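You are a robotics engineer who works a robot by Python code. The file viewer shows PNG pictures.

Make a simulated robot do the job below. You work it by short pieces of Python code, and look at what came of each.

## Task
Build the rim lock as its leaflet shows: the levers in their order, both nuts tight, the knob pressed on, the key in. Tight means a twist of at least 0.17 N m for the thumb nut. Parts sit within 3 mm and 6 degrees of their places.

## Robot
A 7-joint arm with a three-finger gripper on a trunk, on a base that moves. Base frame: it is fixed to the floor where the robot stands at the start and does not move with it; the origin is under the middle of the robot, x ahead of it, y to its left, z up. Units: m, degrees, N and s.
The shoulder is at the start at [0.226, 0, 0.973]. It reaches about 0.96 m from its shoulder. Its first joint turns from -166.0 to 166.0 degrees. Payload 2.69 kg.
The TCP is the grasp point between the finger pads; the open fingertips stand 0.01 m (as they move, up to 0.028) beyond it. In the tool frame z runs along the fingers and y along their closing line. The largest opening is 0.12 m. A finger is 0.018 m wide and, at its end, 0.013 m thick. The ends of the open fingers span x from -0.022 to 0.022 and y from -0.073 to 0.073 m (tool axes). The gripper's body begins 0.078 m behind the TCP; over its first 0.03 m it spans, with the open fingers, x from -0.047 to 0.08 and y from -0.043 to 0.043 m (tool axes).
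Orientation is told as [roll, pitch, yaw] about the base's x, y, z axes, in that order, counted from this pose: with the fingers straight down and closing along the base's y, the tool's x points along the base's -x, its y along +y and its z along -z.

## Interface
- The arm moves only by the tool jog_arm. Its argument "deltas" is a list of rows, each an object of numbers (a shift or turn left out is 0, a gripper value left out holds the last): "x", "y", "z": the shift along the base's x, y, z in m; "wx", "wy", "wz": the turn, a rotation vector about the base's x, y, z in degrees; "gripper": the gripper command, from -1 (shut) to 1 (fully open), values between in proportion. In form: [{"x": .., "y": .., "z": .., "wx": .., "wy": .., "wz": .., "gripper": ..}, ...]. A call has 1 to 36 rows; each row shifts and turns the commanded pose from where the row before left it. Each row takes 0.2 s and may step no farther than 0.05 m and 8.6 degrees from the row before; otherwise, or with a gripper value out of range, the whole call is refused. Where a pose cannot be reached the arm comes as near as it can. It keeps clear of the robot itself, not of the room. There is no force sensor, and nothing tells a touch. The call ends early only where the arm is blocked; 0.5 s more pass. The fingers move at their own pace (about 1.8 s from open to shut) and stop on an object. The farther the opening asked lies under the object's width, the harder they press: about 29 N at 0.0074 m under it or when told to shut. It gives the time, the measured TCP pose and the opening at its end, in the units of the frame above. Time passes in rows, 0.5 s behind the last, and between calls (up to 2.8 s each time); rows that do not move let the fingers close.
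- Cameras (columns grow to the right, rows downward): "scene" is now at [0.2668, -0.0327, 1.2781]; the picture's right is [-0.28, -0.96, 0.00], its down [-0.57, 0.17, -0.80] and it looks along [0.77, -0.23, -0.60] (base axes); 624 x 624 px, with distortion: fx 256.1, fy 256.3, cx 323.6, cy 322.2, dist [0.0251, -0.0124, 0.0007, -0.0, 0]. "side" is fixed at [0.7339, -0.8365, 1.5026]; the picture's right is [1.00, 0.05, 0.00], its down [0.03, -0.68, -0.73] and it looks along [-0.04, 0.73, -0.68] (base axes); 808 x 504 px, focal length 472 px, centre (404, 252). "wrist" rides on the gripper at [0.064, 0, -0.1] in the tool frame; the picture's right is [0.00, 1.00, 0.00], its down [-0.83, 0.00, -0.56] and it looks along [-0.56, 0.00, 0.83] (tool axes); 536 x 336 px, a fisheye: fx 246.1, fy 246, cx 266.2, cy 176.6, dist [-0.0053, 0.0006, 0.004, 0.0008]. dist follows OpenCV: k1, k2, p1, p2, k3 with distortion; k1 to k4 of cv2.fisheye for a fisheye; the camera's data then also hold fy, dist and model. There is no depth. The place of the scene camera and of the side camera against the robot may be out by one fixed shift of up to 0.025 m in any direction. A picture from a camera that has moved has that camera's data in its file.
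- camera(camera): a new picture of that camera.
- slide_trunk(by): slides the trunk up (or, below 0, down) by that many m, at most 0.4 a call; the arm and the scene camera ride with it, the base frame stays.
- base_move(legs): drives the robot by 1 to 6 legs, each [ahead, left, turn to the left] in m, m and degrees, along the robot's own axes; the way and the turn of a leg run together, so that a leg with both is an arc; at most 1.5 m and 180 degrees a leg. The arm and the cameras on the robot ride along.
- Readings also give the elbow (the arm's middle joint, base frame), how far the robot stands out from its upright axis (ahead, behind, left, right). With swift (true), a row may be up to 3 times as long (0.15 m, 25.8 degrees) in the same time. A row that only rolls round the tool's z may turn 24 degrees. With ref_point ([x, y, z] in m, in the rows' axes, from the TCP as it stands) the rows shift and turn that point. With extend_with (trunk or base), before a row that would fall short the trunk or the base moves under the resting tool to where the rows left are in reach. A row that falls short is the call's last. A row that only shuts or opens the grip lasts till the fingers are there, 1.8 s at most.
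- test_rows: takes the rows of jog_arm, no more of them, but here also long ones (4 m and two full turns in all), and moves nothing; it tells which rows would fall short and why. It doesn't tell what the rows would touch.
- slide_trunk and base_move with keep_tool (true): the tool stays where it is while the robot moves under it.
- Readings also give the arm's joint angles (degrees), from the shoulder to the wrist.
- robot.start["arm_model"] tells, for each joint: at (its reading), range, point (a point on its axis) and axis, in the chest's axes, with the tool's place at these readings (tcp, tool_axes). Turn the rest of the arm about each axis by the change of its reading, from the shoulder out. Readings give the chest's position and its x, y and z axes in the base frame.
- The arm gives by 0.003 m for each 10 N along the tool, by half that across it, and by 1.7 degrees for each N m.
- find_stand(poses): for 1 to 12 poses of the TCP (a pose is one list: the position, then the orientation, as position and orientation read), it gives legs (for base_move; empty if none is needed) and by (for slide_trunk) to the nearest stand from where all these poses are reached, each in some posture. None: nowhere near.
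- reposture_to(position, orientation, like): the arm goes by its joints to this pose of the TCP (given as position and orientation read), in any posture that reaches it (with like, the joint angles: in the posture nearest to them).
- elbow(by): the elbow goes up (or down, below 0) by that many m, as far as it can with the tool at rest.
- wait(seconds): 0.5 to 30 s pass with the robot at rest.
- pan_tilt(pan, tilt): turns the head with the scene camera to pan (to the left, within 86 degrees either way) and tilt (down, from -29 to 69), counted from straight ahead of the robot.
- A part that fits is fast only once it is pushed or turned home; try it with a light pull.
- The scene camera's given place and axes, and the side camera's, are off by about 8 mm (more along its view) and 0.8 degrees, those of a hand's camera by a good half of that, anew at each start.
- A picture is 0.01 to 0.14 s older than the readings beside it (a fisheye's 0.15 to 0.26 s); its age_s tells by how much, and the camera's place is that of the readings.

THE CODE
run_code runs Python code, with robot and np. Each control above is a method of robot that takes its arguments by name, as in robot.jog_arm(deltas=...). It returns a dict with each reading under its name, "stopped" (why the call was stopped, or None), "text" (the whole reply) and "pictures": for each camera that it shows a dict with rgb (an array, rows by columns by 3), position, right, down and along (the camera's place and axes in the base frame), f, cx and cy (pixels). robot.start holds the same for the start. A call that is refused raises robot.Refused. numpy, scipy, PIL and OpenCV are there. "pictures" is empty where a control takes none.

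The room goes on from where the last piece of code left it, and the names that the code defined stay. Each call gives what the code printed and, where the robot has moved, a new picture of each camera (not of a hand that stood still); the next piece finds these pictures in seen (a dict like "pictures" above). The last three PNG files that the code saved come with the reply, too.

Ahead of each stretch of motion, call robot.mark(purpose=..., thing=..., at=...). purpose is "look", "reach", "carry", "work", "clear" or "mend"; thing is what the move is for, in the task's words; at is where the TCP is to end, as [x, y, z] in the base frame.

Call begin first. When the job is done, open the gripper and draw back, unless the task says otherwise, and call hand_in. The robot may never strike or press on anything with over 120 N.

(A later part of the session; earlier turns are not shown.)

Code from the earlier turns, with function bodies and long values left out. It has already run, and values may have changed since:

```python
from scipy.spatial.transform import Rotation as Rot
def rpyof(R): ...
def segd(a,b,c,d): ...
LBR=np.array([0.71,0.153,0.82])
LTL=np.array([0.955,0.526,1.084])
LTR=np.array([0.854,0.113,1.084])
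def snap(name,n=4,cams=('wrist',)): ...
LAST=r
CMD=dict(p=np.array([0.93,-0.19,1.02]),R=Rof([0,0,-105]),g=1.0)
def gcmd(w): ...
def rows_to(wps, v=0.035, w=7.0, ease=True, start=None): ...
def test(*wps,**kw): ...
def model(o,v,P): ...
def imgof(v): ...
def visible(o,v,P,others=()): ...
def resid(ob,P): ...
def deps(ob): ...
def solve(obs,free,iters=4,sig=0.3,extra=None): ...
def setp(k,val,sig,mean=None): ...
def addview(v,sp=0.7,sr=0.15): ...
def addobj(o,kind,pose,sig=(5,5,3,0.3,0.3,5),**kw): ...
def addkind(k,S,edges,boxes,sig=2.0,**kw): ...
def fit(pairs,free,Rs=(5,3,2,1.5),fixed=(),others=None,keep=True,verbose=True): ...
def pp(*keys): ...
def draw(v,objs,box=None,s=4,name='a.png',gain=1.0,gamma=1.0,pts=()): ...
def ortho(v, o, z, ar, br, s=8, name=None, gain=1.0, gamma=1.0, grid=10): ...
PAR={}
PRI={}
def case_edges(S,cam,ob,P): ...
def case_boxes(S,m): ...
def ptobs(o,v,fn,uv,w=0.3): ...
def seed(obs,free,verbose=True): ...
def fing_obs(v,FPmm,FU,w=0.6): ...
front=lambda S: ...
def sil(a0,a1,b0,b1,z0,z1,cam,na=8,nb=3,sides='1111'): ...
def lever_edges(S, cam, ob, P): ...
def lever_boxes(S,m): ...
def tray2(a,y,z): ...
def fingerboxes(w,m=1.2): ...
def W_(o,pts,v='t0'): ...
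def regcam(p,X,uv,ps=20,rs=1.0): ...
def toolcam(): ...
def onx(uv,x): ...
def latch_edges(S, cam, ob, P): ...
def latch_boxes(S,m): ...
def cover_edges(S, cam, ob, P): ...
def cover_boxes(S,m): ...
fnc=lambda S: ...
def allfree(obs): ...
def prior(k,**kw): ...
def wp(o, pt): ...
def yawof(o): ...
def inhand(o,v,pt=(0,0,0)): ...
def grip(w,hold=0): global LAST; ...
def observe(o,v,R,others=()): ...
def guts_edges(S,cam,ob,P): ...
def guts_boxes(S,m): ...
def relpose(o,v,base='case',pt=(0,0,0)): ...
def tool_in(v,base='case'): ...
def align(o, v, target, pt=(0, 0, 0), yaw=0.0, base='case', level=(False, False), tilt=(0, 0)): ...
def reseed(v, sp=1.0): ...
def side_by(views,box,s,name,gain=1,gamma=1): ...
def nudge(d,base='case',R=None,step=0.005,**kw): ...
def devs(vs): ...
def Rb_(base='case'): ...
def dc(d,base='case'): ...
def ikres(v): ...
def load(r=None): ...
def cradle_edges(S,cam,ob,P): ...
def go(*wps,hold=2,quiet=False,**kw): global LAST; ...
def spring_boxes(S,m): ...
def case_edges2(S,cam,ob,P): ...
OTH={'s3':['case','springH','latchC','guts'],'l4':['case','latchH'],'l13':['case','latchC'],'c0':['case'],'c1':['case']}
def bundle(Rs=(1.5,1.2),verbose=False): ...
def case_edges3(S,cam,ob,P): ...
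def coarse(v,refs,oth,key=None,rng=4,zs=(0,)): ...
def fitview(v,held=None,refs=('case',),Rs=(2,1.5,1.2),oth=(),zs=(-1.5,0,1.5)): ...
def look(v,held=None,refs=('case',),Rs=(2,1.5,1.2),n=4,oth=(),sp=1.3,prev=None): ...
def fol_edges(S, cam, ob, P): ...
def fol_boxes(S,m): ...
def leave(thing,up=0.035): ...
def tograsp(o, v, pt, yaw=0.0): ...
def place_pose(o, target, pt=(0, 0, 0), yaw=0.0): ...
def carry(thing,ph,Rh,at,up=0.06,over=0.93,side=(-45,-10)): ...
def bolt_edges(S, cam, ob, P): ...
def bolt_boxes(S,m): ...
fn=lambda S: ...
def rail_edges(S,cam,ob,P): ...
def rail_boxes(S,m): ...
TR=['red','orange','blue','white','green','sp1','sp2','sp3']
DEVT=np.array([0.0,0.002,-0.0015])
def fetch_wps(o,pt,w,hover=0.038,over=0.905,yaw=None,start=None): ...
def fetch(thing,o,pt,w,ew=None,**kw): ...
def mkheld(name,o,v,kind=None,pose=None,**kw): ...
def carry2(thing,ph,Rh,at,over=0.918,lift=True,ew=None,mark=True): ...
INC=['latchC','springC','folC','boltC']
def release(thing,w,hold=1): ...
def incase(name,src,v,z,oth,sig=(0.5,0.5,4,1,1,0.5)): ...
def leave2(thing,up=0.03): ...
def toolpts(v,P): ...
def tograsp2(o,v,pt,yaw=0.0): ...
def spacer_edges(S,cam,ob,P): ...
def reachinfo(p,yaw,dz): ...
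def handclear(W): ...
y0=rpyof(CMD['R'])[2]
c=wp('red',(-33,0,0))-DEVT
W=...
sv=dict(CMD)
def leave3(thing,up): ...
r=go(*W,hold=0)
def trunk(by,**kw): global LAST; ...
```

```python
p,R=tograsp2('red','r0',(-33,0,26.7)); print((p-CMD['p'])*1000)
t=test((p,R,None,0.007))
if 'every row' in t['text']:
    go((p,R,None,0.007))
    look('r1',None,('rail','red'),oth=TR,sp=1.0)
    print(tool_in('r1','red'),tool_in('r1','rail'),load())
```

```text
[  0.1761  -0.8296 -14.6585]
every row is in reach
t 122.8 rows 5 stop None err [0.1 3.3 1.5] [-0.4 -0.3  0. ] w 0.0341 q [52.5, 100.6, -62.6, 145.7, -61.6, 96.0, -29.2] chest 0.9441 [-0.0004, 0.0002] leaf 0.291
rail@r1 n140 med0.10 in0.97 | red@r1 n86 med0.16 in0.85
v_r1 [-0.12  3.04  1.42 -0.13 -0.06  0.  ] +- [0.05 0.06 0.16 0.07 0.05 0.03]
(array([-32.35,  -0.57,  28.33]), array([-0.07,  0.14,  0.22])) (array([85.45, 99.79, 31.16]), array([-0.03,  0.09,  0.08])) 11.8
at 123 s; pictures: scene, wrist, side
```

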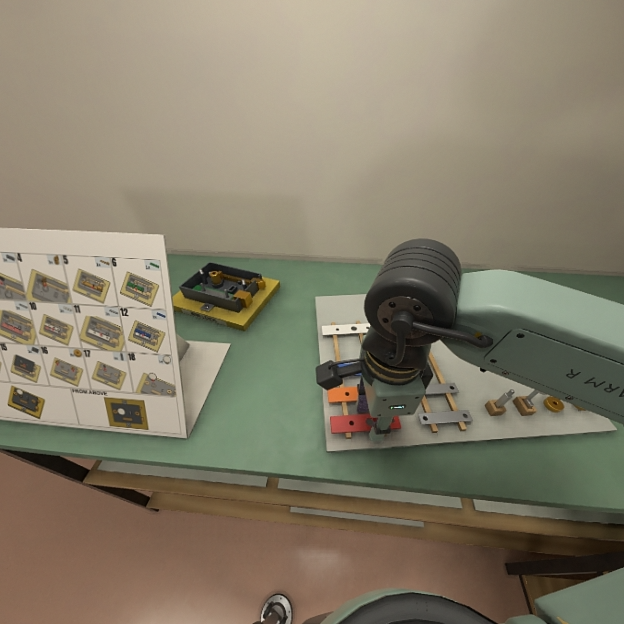

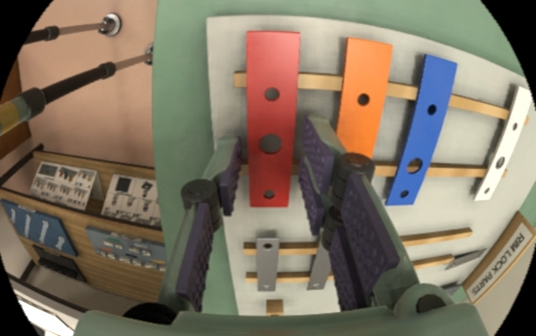

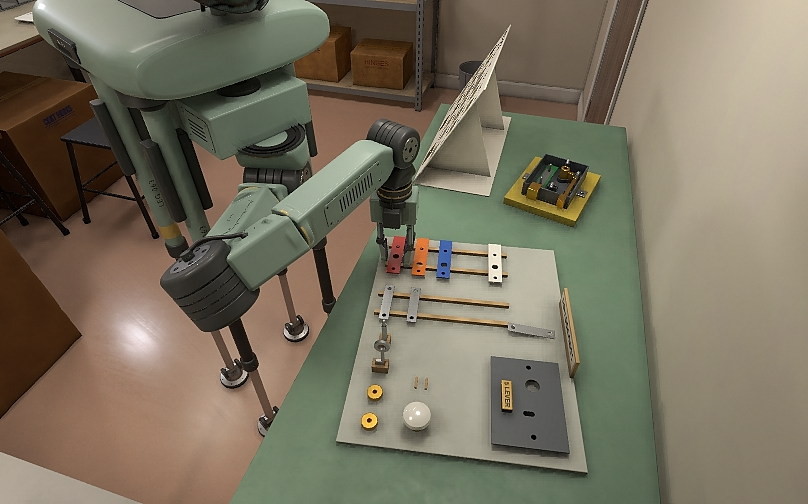

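```python
r=go((CMD['p']+[0,0,0.0009]+dc((0,0.5,0),'red'),None,gcmd(0.021),0.005),hold=3)
snap('r2'); addview('r2',0.8,0.2); fitview('r2',None,('rail',),oth=TR)
mkheld('redH','red','r2'); print(tool_in('r2','red'),load())
draw('r2',['redH'],box=(190,20,350,220),s=4,name='a.png')
```

```text
t 123.9 rows 4 stop None err [-0.5  2.6 -0.4] [ 0.1 -0.2  0.1] w 0.0259 q [52.6, 100.4, -62.6, 145.5, -61.6, 96.1, -29.6] chest 0.944 [-0.0001, 0.0002] leaf 0.292
rail@r2 n138 med0.12 in0.97
v_r2 [ 0.7   2.71  0.36  0.12 -0.04  0.18] +- [0.45 0.09 0.25 0.09 0.06 0.05]
redH@r2 n71 med0.19 in0.87
o_redH [ 32.54   0.1  -28.8    0.01   0.17   0.17] +- [0.08 0.06 0.31 0.87 0.25 0.09]
(array([-32.61,  -0.92,  28.17]), array([-0.03, -0.1 ,  0.4 ])) 4.7
at 124 s; pictures: scene, wrist, side, a.png
```

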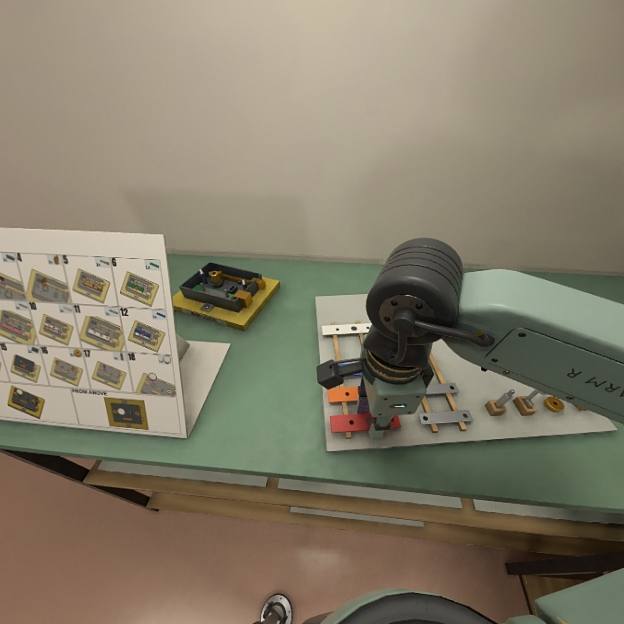

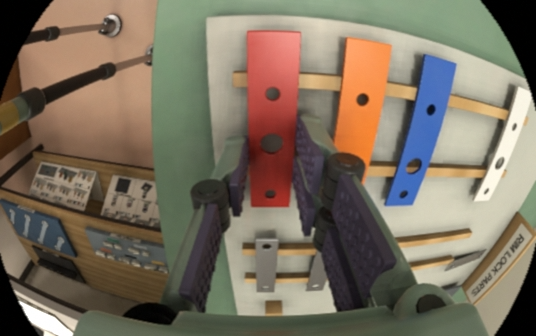

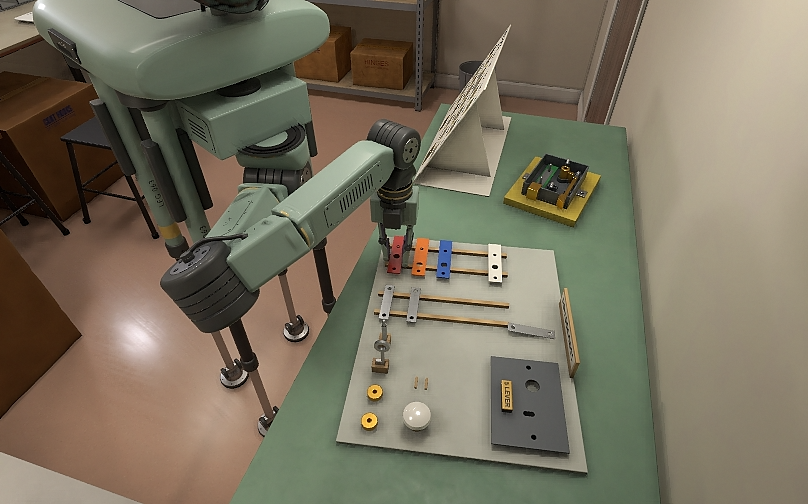

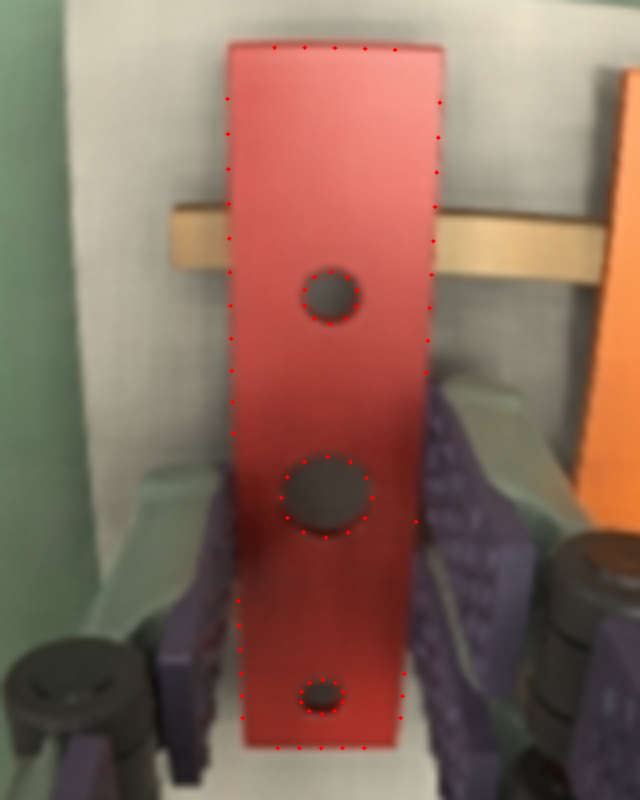

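```python
TR.remove('red'); PAR['o_redH'][2]=-28.1; PRI['o_redH'][0][2]=-28.0; PRI['o_redH'][1][2]=0.3
at,Rh=place_pose('redH',(35.06,27.05,33.7)); ph,Rh=place_pose('redH',(35.06,27.05,40))
robot.mark(purpose='carry',thing='red lever',at=[float(v) for v in at])
trunk(0.078)
y0=rpyof(CMD['R'])[2]; y1=rpyof(Rh)[2]
W=[((0.80,-0.13,0.925),y0-3,None,0.04),((0.95,-0.05,0.922),y0-15,None,0.047),((1.03,0.105,0.918),y1+1,None,0.047),(np.r_[ph[:2]+[-0.002,-0.005],0.906],Rh,None,0.04),(ph,None,None,0.02)]
print(handclear(W)); t=test(*W)
snap('r3'); addview('r3',2,0.2); fit([('redH','r3')],['o_redH'],Rs=(2.5,1.5,1.2),others={'r3':[]},keep=False); pp('o_redH')
if 'every row' in t['text'] and abs(LAST['gripper_width']-0.0259)<0.001:
    go(*W)
    look('r4','redH',('case','guts'),oth=INC)
    print(relpose('redH','r4'),relpose('redH','r4',pt=(-65,0,0))[0],tool_in('r4'),load())
    draw('r4',['case','guts','redH'],box=(150,0,410,240),s=4,name='a.png')
```

```text
t 125.5 None chest [0.3914, -0.001, 1.0223] err [-1.   3.  -1.4] q [52.6, 100.2, -63.2, 145.9, -62.0, 95.9, -29.4] elbow [0.4794, -0.4212, 1.1029]
(array([0.134, 0.161]), 14)
every row is in reach
redH@r3 n71 med0.25 in0.77
o_redH [ 32.46   0.04 -28.19   0.13  -0.36   0.18] +- [0.09 0.05 0.23 0.86 0.21 0.09]
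t 128.7 rows 16 stop None err [ 0.2  1.5 -2.7] [ 0.  -0.1 -0.1] w 0.0259 q [-23.6, 104.9, -94.5, 72.9, -74.5, 90.1, -5.2] chest 1.0223 [0.0, -0.0001] leaf 0.131
case@r4 n111 med0.09 in0.98 | guts@r4 n58 med0.16 in0.98
redH@r4 n72 med0.20 in0.89
o_redH [ 33.45   0.09 -27.65  -0.15   0.41   0.04] +- [0.08 0.05 0.23 0.86 0.21 0.08]
v_r4 [-0.61  1.58 -2.69  0.02 -0.06 -0.26] +- [0.08 0.1  0.1  0.09 0.07 0.05]
(array([35.89, 27.61, 38.19]), array([-0.22,  0.41, -0.39])) [-29.11  28.06  38.65] (array([ 2.44, 27.81, 65.83]), array([-0.07,  0.  , -0.43])) 2.4
at 129 s; pictures: scene, wrist, side, a.png
```

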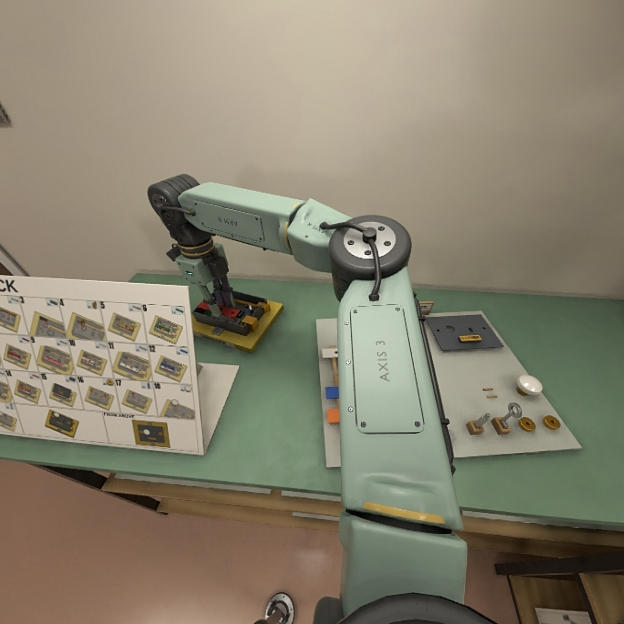

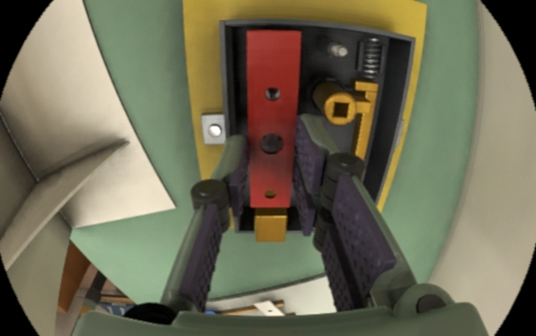

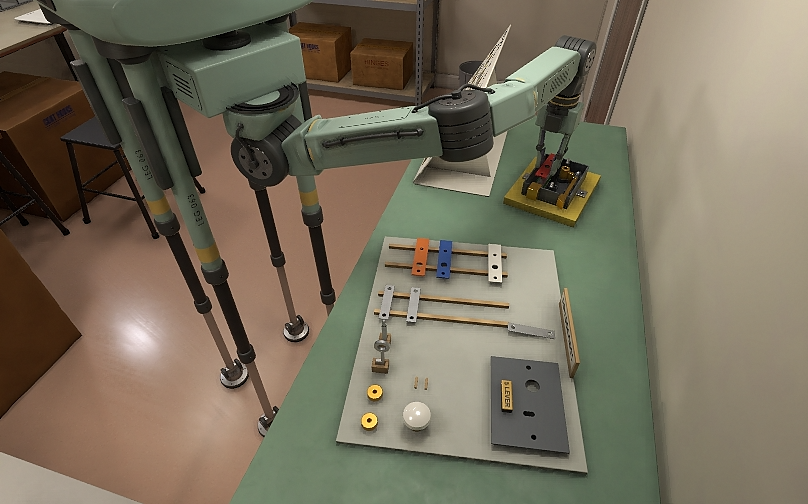

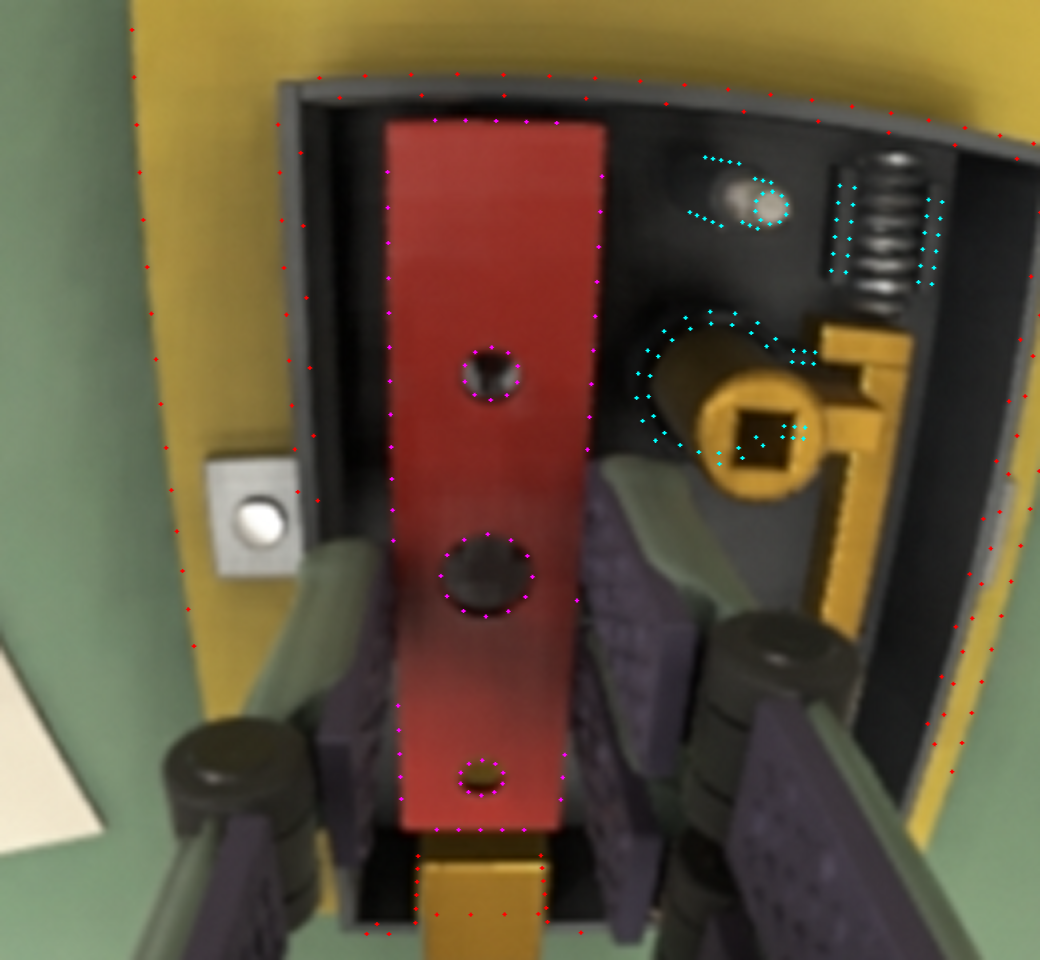

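```python
def settle_lever(H,v,vn,exp=(0.3,-0.6,0.4),z=33.9,yaw=0.05):
    p,R=align(H,v,(35.06,27.05,z),yaw=yaw); p=p-np.array(exp)/1000; print((p-CMD['p'])*1000)
    go((p,R,None,0.005))
    look(vn,H,('case','guts'),oth=INC,sp=0.8)
    a=relpose(H,vn)[0]; b=relpose(H,vn,pt=(-65,0,0))[0]; print(a,b,tool_in(vn),load())
    draw(vn,[H],box=(220,60,330,220),s=5,name='b.png',gamma=0.7)
    return max(np.hypot(a[0]-35.06,a[1]-27.11),np.hypot(b[0]+29.94,b[1]-26.95))
e=settle_lever('redH','r4','r5'); print(e)
```

```text
[ 0.0146 -0.5178 -4.6885]
t 129.5 rows 3 stop None err [-0.3  2.4 -2.9] [ 0.1 -0.2 -0.1] w 0.0259 q [-23.6, 104.6, -94.7, 73.1, -74.7, 89.8, -5.7] chest 1.0223 [0.0001, 0.0] leaf 0.13
case@r5 n110 med0.11 in1.00 | guts@r5 n59 med0.15 in0.95
redH@r5 n72 med0.20 in0.88
o_redH [ 33.39   0.06 -27.56  -0.21   0.28   0.03] +- [0.08 0.05 0.23 0.85 0.21 0.08]
v_r5 [-0.78  1.71 -2.46 -0.01 -0.05 -0.21] +- [0.08 0.09 0.09 0.08 0.07 0.05]
[35.4  27.82 33.8 ] [-29.6   27.71  34.16] (array([ 2.03, 27.75, 61.38]), array([-0.07,  0.04,  0.06])) -0.0
0.8325863318599472
at 130 s; pictures: scene, wrist, side, b.png
```

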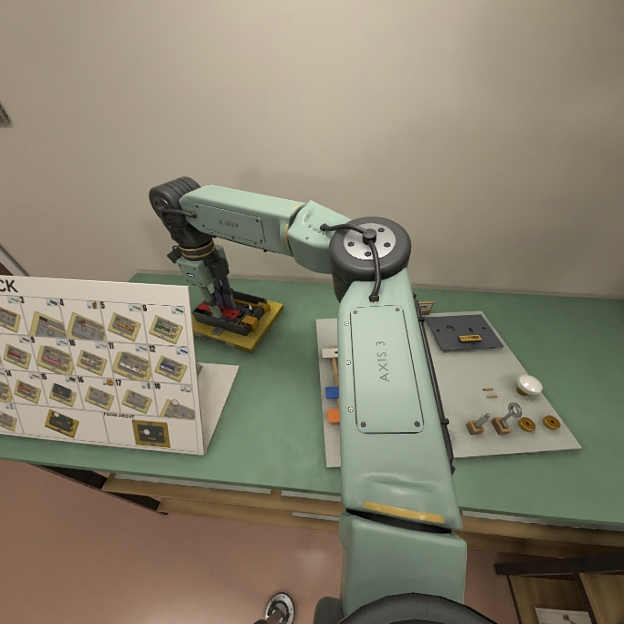

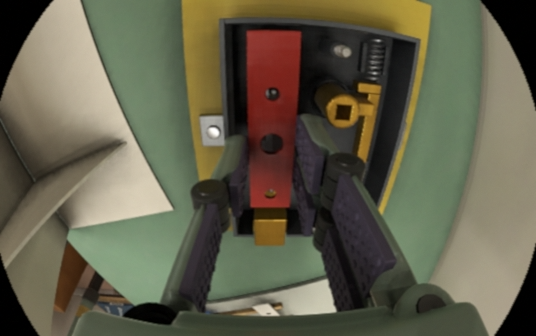

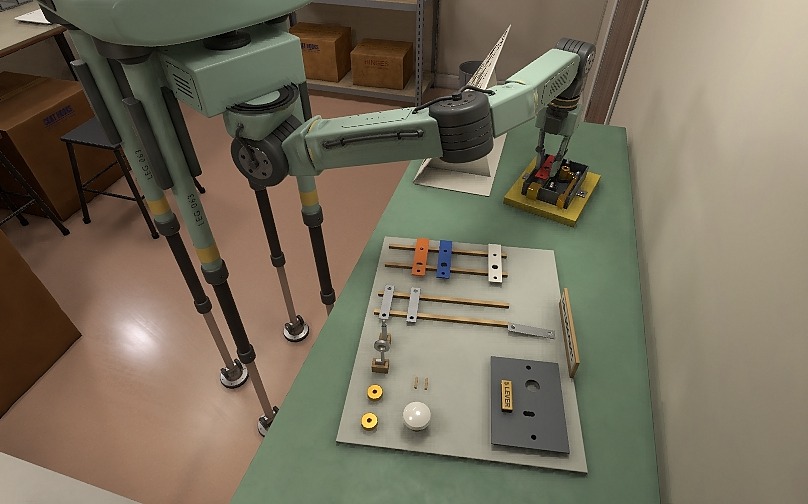

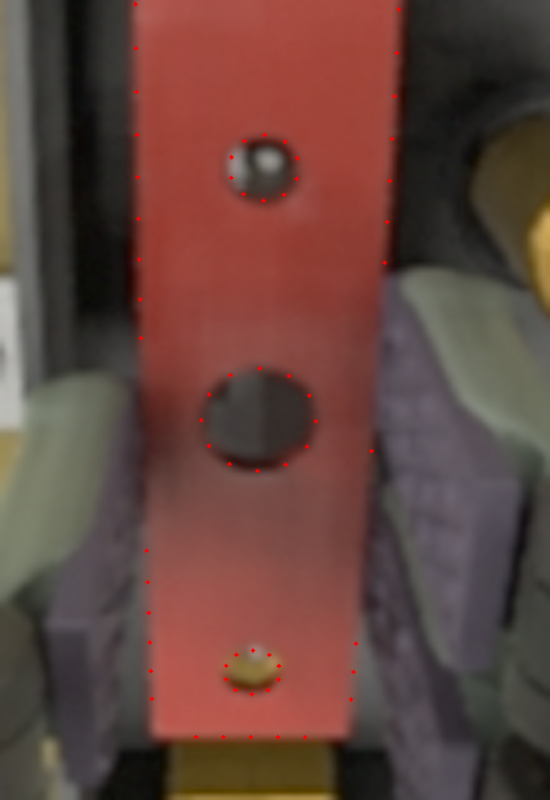

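```python
release('red lever',0.0295)
incase('redC','redH','r6',12.2,INC)
```

```text
t 130.1 grip 0.0295 None err [-0.2  2.5 -3.1]
case@r6 n109 med0.11 in0.97 | guts@r6 n72 med0.13 in0.96
v_r6 [-0.74  1.71 -2.78 -0.   -0.06 -0.24] +- [0.08 0.08 0.1  0.09 0.07 0.05]
redC@r6 n80 med0.19 in0.86
o_redC [35.16 26.85 12.49 -0.17  0.36  0.3 ] +- [0.09 0.06 0.44 0.96 0.41 0.1 ]
[35.16 26.85 12.49] [-29.84  26.51  12.9 ] (array([ 2.05, 27.72, 61.06]), array([-0.07,  0.02,  0.03])) 2.4
at 130 s; pictures: scene, wrist, side, a.png
```

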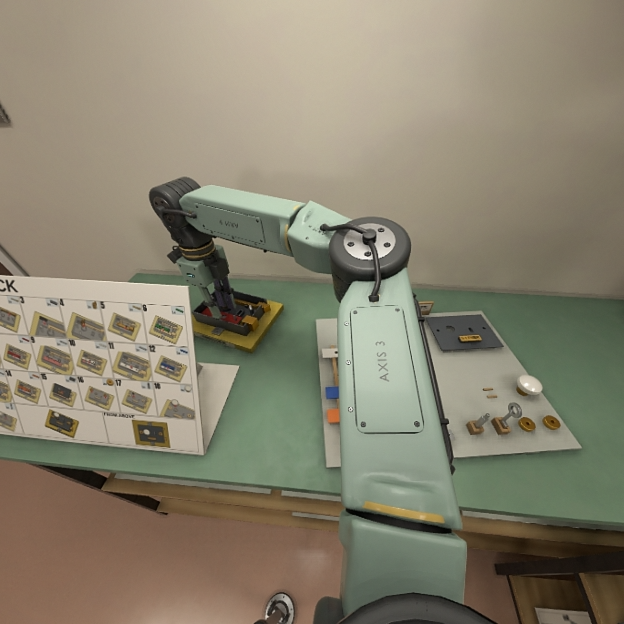

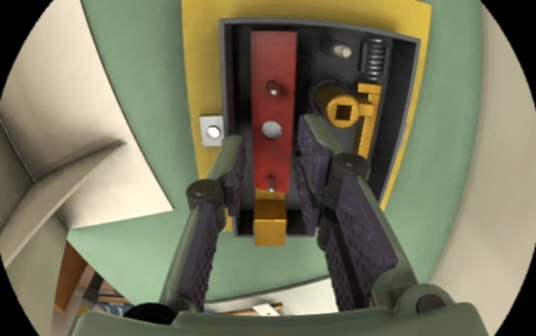

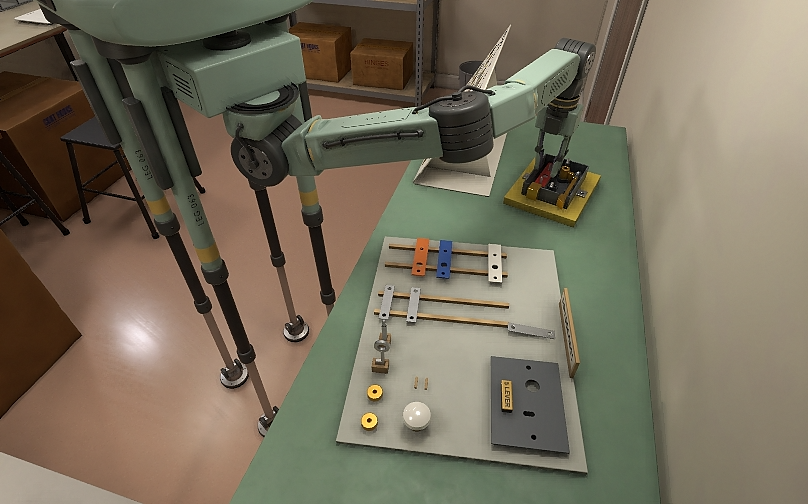

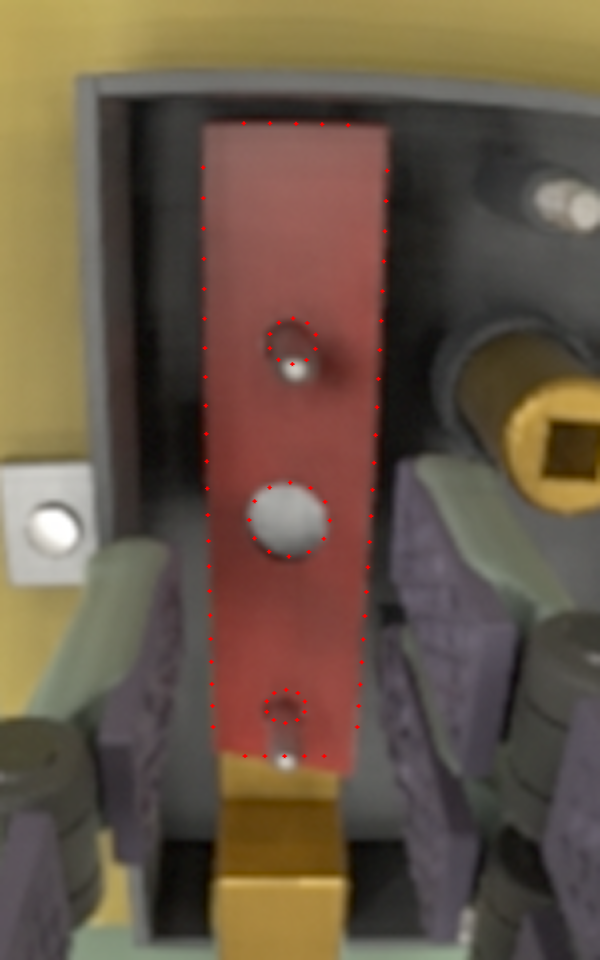

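```python
look('r7',None,('case','guts'),oth=INC+['redC'],sp=0.8,n=6); snap('r7',6,('side','scene'))
for roll in (-17,0,17):
    setp('o_redC',(35.06,27.05,14,roll,0,0),(0.5,0.5,4,10,3,0.5))
    fit([('redC','r7')],['o_redC'],Rs=(3,2,1.2),others={'r7':[]},keep=False); pp('o_redC')
    if roll==-17: best=PAR['o_redC'].copy()
PAR['o_redC']=best
draw('r7',['redC'],box=(220,10,330,220),s=5,name='a.png',gamma=0.7)
side_by(['g0_side','r7_side'],(510,140,600,215),8,'b.png',gamma=0.7)
side_by(['r7_scene'],(185,280,290,360),9,'c.png',gamma=0.7)
```

```text
case@r7 n110 med0.11 in0.97 | guts@r7 n74 med0.14 in0.95
v_r7 [-0.73  1.7  -2.8   0.02 -0.07 -0.23] +- [0.07 0.08 0.09 0.09 0.07 0.05]
redC@r7 n86 med0.13 in0.93
o_redC [ 35.17  27.38  13.81 -15.49   0.98   0.42] +- [0.09 0.09 0.46 1.56 0.43 0.11]
redC@r7 n85 med0.16 in0.91
o_redC [ 35.16  27.33  13.67 -14.45   1.07   0.42] +- [0.09 0.09 0.44 1.66 0.43 0.11]
redC@r7 n83 med0.18 in0.81
o_redC [35.18 26.82 12.31 -0.63  0.64  0.31] +- [0.09 0.09 0.46 3.64 0.52 0.1 ]
at 130 s; pictures: a.png, b.png, c.png
```

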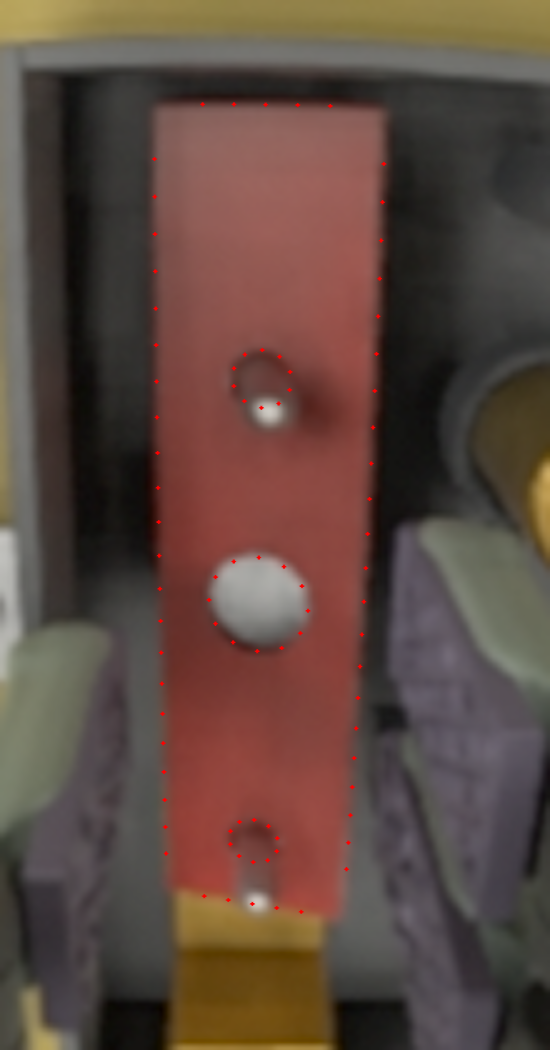

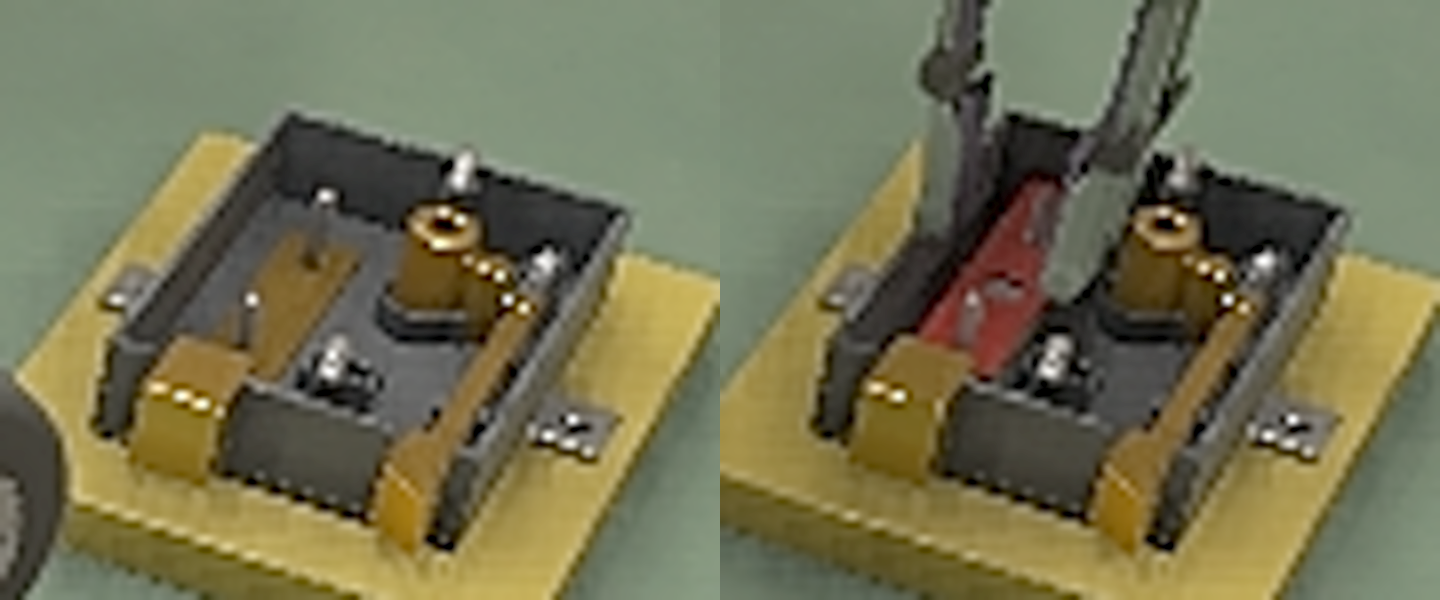

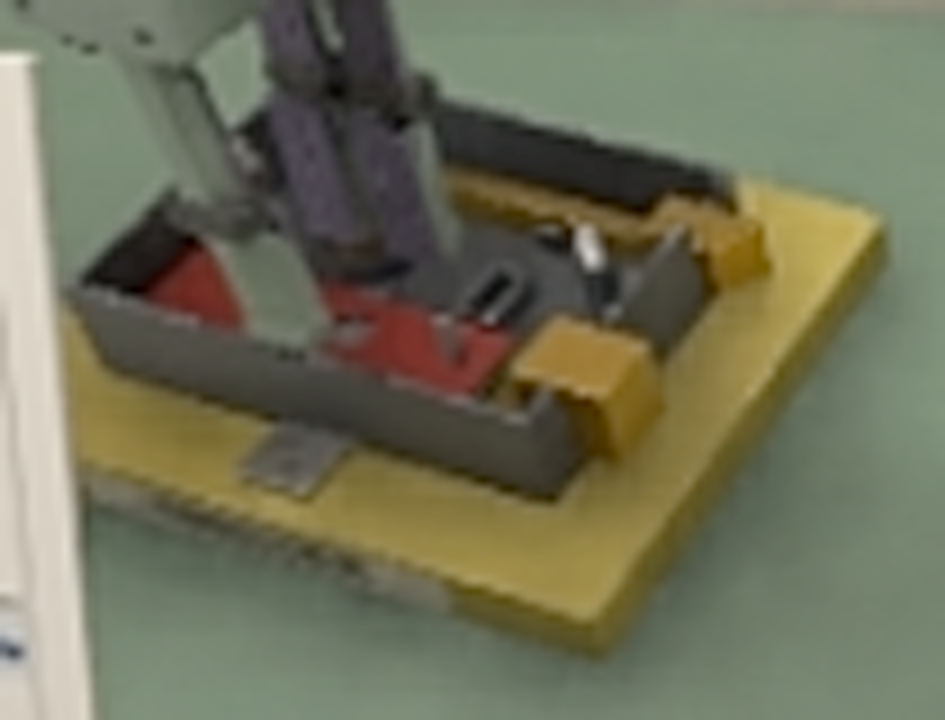

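```python
t_,e_=tool_in('r7'); d=np.array([2.5,27.1,42.2])-t_
robot.mark(purpose='mend',thing='red lever',at=[float(v) for v in CMD['p']+dc(d)])
go((CMD['p']+dc((d[0],d[1],0.5)),None,gcmd(0.015),0.005),(CMD['p']+dc((d[0],d[1],0.0)),None,None,0.005),(CMD['p']+dc((d[0],d[1],-11)),None,None,0.005),(CMD['p']+dc(d),None,None,0.003))
look('r8',None,('case','guts'),oth=INC+['redC'],sp=0.8)
for roll in (-15,0):
    setp('o_redC',(35.06,27.05,13,roll,0,0),(0.5,0.5,4,10,3,0.5))
    fit([('redC','r8')],['o_redC'],Rs=(3,2,1.2),others={'r8':[]},keep=False); pp('o_redC')
print(tool_in('r8'),load())
draw('r8',['redC'],box=(200,0,350,230),s=4,name='a.png',gamma=0.7)
```

```text
t 132.5 rows 10 stop None err [-0.3  4.6 -1.3] [ 0.1 -0.  -0.1] w 0.0148 q [-23.8, 103.2, -95.7, 73.2, -75.7, 88.5, -5.6] chest 1.0223 [0.0, 0.0] leaf 0.128
case@r8 n113 med0.11 in0.99 | guts@r8 n75 med0.18 in0.96
v_r8 [ 0.47  2.48 -1.9   0.07 -0.1  -0.22] +- [0.05 0.06 0.08 0.08 0.06 0.05]
redC@r8 n58 med0.16 in0.90
o_redC [35.04 26.91 13.   -4.13 -0.37 -0.05] +- [0.13 0.09 0.43 3.47 0.43 0.16]
redC@r8 n57 med0.17 in0.88
o_redC [35.05 26.86 12.91 -1.63 -0.34 -0.07] +- [0.13 0.08 0.41 3.52 0.4  0.16]
(array([ 3.77, 26.43, 43.09]), array([-0.07, -0.06,  0.05])) 2.4
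at 133 s; pictures: scene, wrist, side, a.png
```

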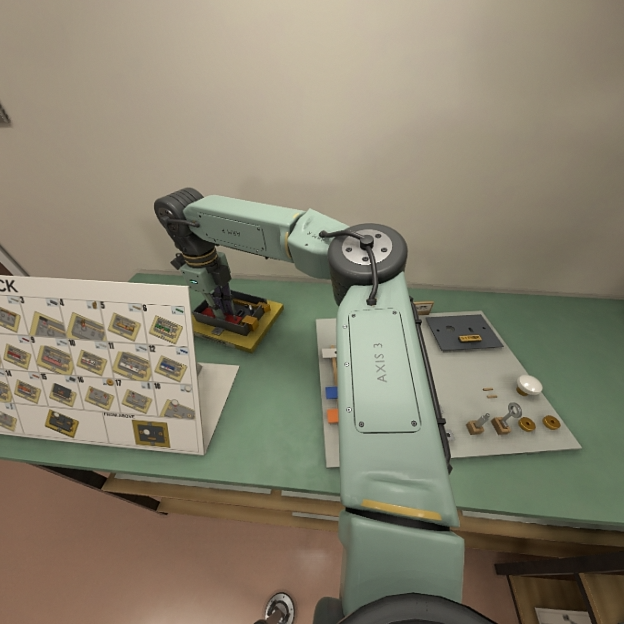

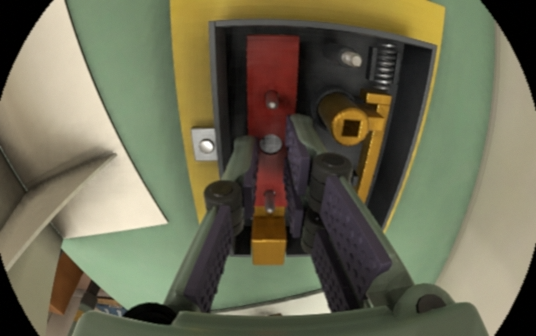

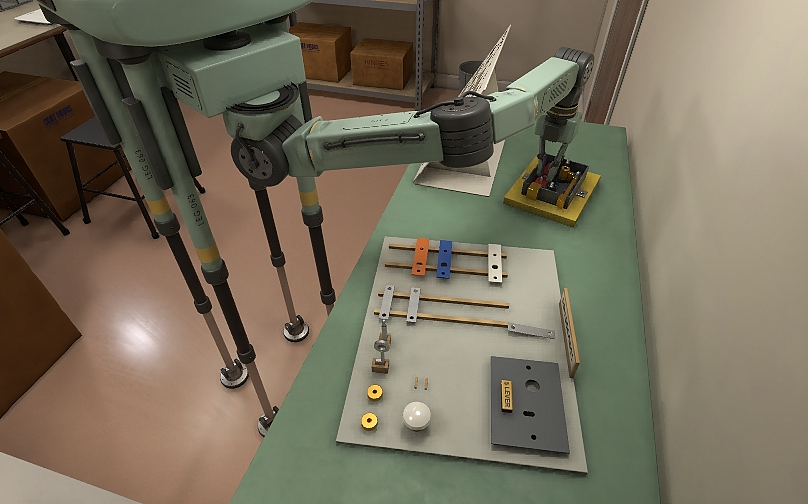

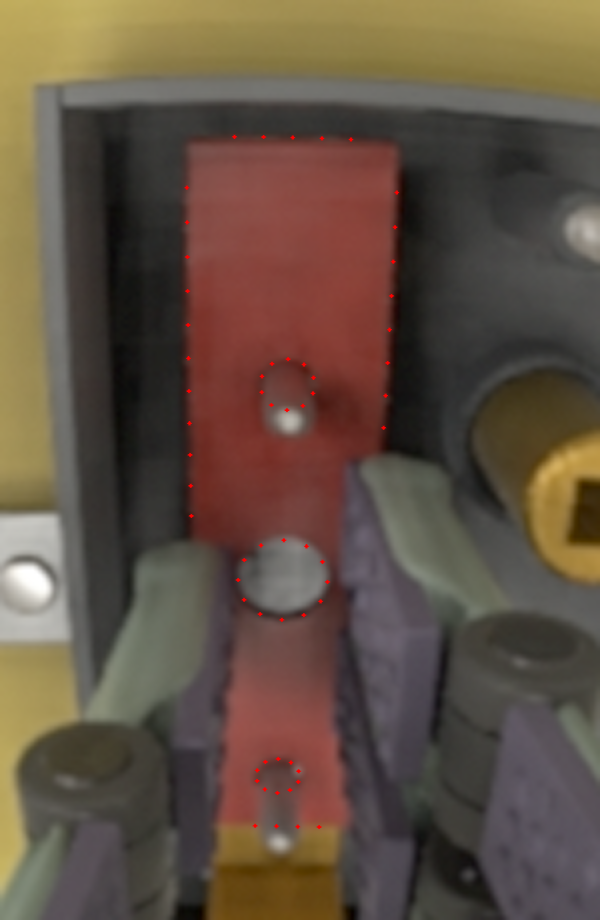

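```python
setp('o_redC',(35.05,26.9,12.4,0,0,0),(0.3,0.3,0.5,0.2,0.2,0.3)); INC.append('redC')
leave3('red lever',0.04)
W,p=fetch_wps('sp2',(-32.5,0,0),0.092,hover=0.034,over=0.895,yaw=yawof('sp2')-90); print(handclear(W)); t=test(*W)
if 'every row' in t['text']:
    fetch('spacer','sp2',(-32.5,0,0),0.092,hover=0.034,over=0.895,yaw=yawof('sp2')-90)
    look('q0',None,('rail','sp2','blue'),oth=TR,sp=1.5)
    fit([('sp2','q0')],['o_sp2'],Rs=(2,1.2),others=OTH); pp('o_sp2')
    print(tool_in('q0','sp2'),tool_in('q0','rail'),load())
    draw('q0',['rail','sp1','sp2'],box=(110,0,430,300),s=3,name='a.png')
```

```text
(array([0.176, 0.137]), 14)
every row is in reach
t 136.8 rows 16 stop None err [-0.4  3.1 -1.3] [ 0.2 -0.   0.2] w 0.0917 q [63.4, 102.5, -83.4, 134.8, -76.3, 85.7, 35.3] chest 1.0219 [0.0001, 0.0] leaf 0.375
rail@q0 n129 med0.12 in0.93 | sp2@q0 n64 med0.17 in0.91 | blue@q0 n81 med0.14 in0.93
v_q0 [ 0.31  2.81 -0.86  0.36 -0.19  0.12] +- [0.09 0.05 0.11 0.05 0.07 0.03]
sp2@q0 n64 med0.17 in0.94
o_sp2 [ 744.24 -227.42  816.76    0.02   -0.03   85.61] +- [0.15 0.07 0.27 0.19 0.2  0.14]
(array([-31.7 ,  -0.31,  34.87]), array([  0.35,  -0.18, -89.97])) (array([-31.5 ,  49.84,  36.95]), array([  0.4 ,  -0.11, -90.08])) -0.0
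at 137 s; pictures: scene, wrist, side, a.png
```

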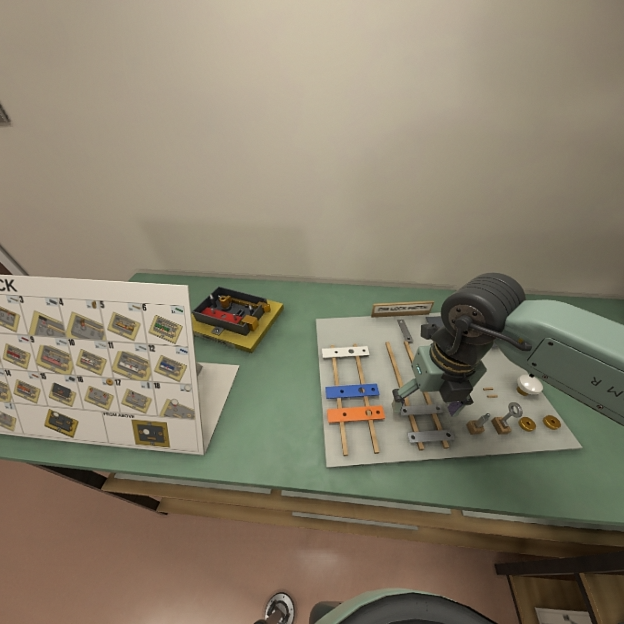

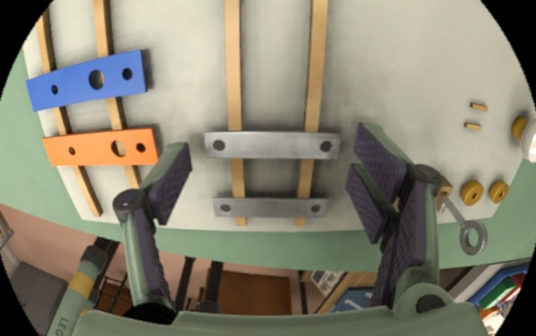

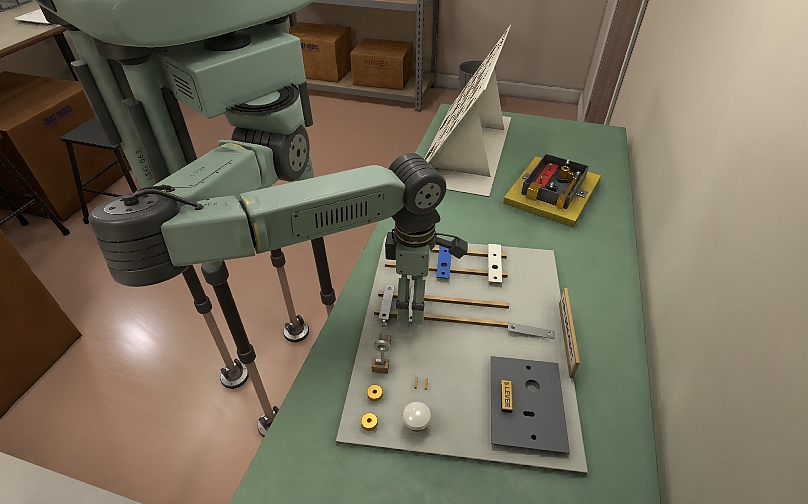

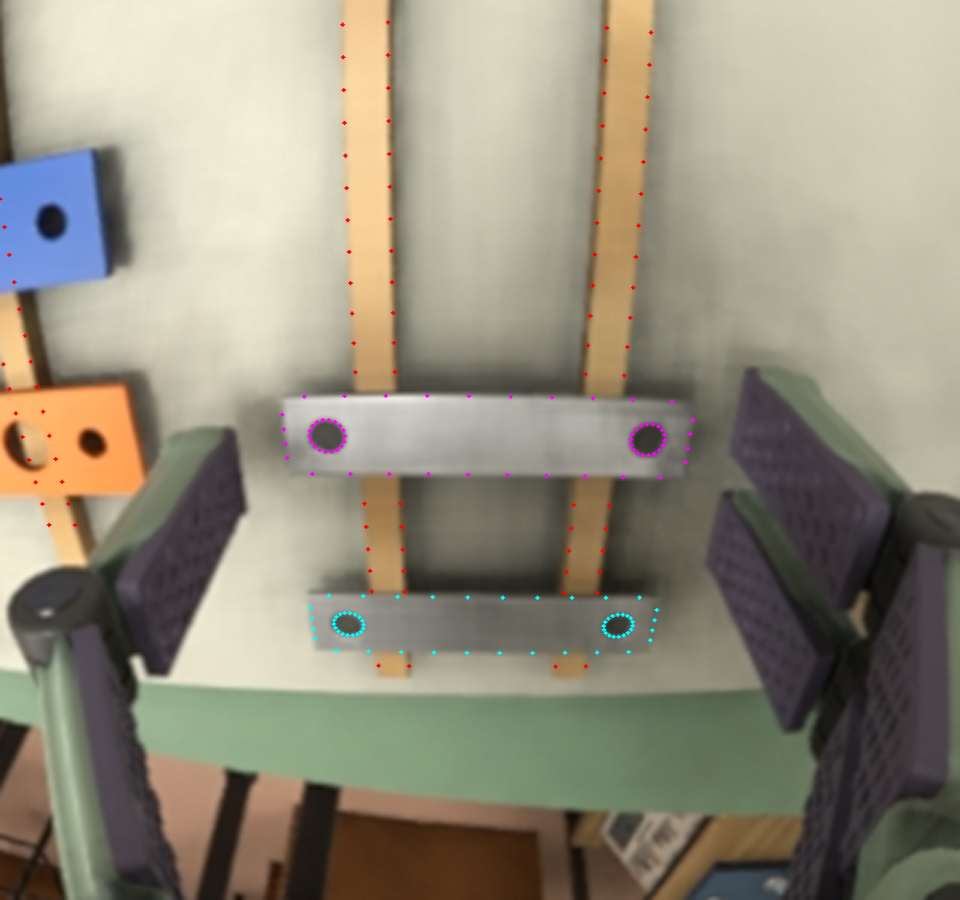

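```python
def take_spacer(o,v,vn):
    p,R=tograsp2(o,v,(-32.5,0,20.2),yaw=-90); print((p-CMD['p'])*1000)
    go((p,R,None,0.009),hold=1,quiet=True); grip(0.077,hold=1)
    snap(vn); addview(vn,0.8,0.2); fitview(vn,None,('rail',),oth=TR)
    mkheld('spH',o,vn); print(inhand('spH',vn,(-32.5,0,0)),load()); TR.remove(o)
    return abs(LAST['gripper_width']-0.0826)<0.0012
def carry_spacer(v,zend):
    at,Rh=place_pose('spH',(35.06,27.05,zend)); ph,Rh=place_pose('spH',(35.06,27.05,41))
    carry2('spacer',ph,Rh,at,over=0.915)
    look(v,'spH',('case','guts'),oth=INC)
    print(relpose('spH',v),relpose('spH',v,pt=(-65,0,0))[0],tool_in(v),load())
    draw(v,['case','guts','spH'],box=(110,0,430,260),s=3,name='a.png')
if take_spacer('sp2','q0','q1'): carry_spacer('q2',19)
```

```text
[ -0.3771  -0.7663 -14.6653]
t 138.9 grip 0.0827 None err [-0.2  3.1 -2.8]
rail@q1 n121 med0.12 in0.99
v_q1 [ 0.26  3.48 -2.17  0.35 -0.1   0.27] +- [0.8  0.08 0.14 0.07 0.08 0.04]
spH@q1 n58 med0.15 in0.90
o_spH [ -0.34  32.61 -19.06   0.23   0.19  90.05] +- [0.25 0.11 0.43 0.63 0.67 0.38]
(array([ -0.31,   0.11, -18.95]), array([ 0.23,  0.19, 90.05])) 2.4
t 142.4 rows 17 stop None err [-0.5  4.9 -1.6] [0.2 0.1 0.2] w 0.0827 q [-23.9, 104.5, -95.3, 72.7, -74.4, 89.3, 84.2] chest 1.0233 [0.0, 0.0] leaf 0.129
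case@q2 n137 med0.13 in0.98 | guts@q2 n134 med0.23 in0.85
spH@q2 n58 med0.17 in1.00
o_spH [ -0.55  32.51 -18.93   0.88   0.28  90.21] +- [0.24 0.11 0.42 0.58 0.59 0.34]
v_q2 [ 0.15  2.25 -2.16  0.5  -0.14 -0.07] +- [0.06 0.07 0.06 0.06 0.07 0.03]
(array([35.98, 27.68, 39.66]), array([ 0.99, -0.18,  0.1 ])) [-29.02  27.57  39.46] (array([ 3.32, 27.16, 58.34]), array([  0.46,   0.11, -90.12])) 2.4
at 142 s; pictures: scene, wrist, side, a.png
```

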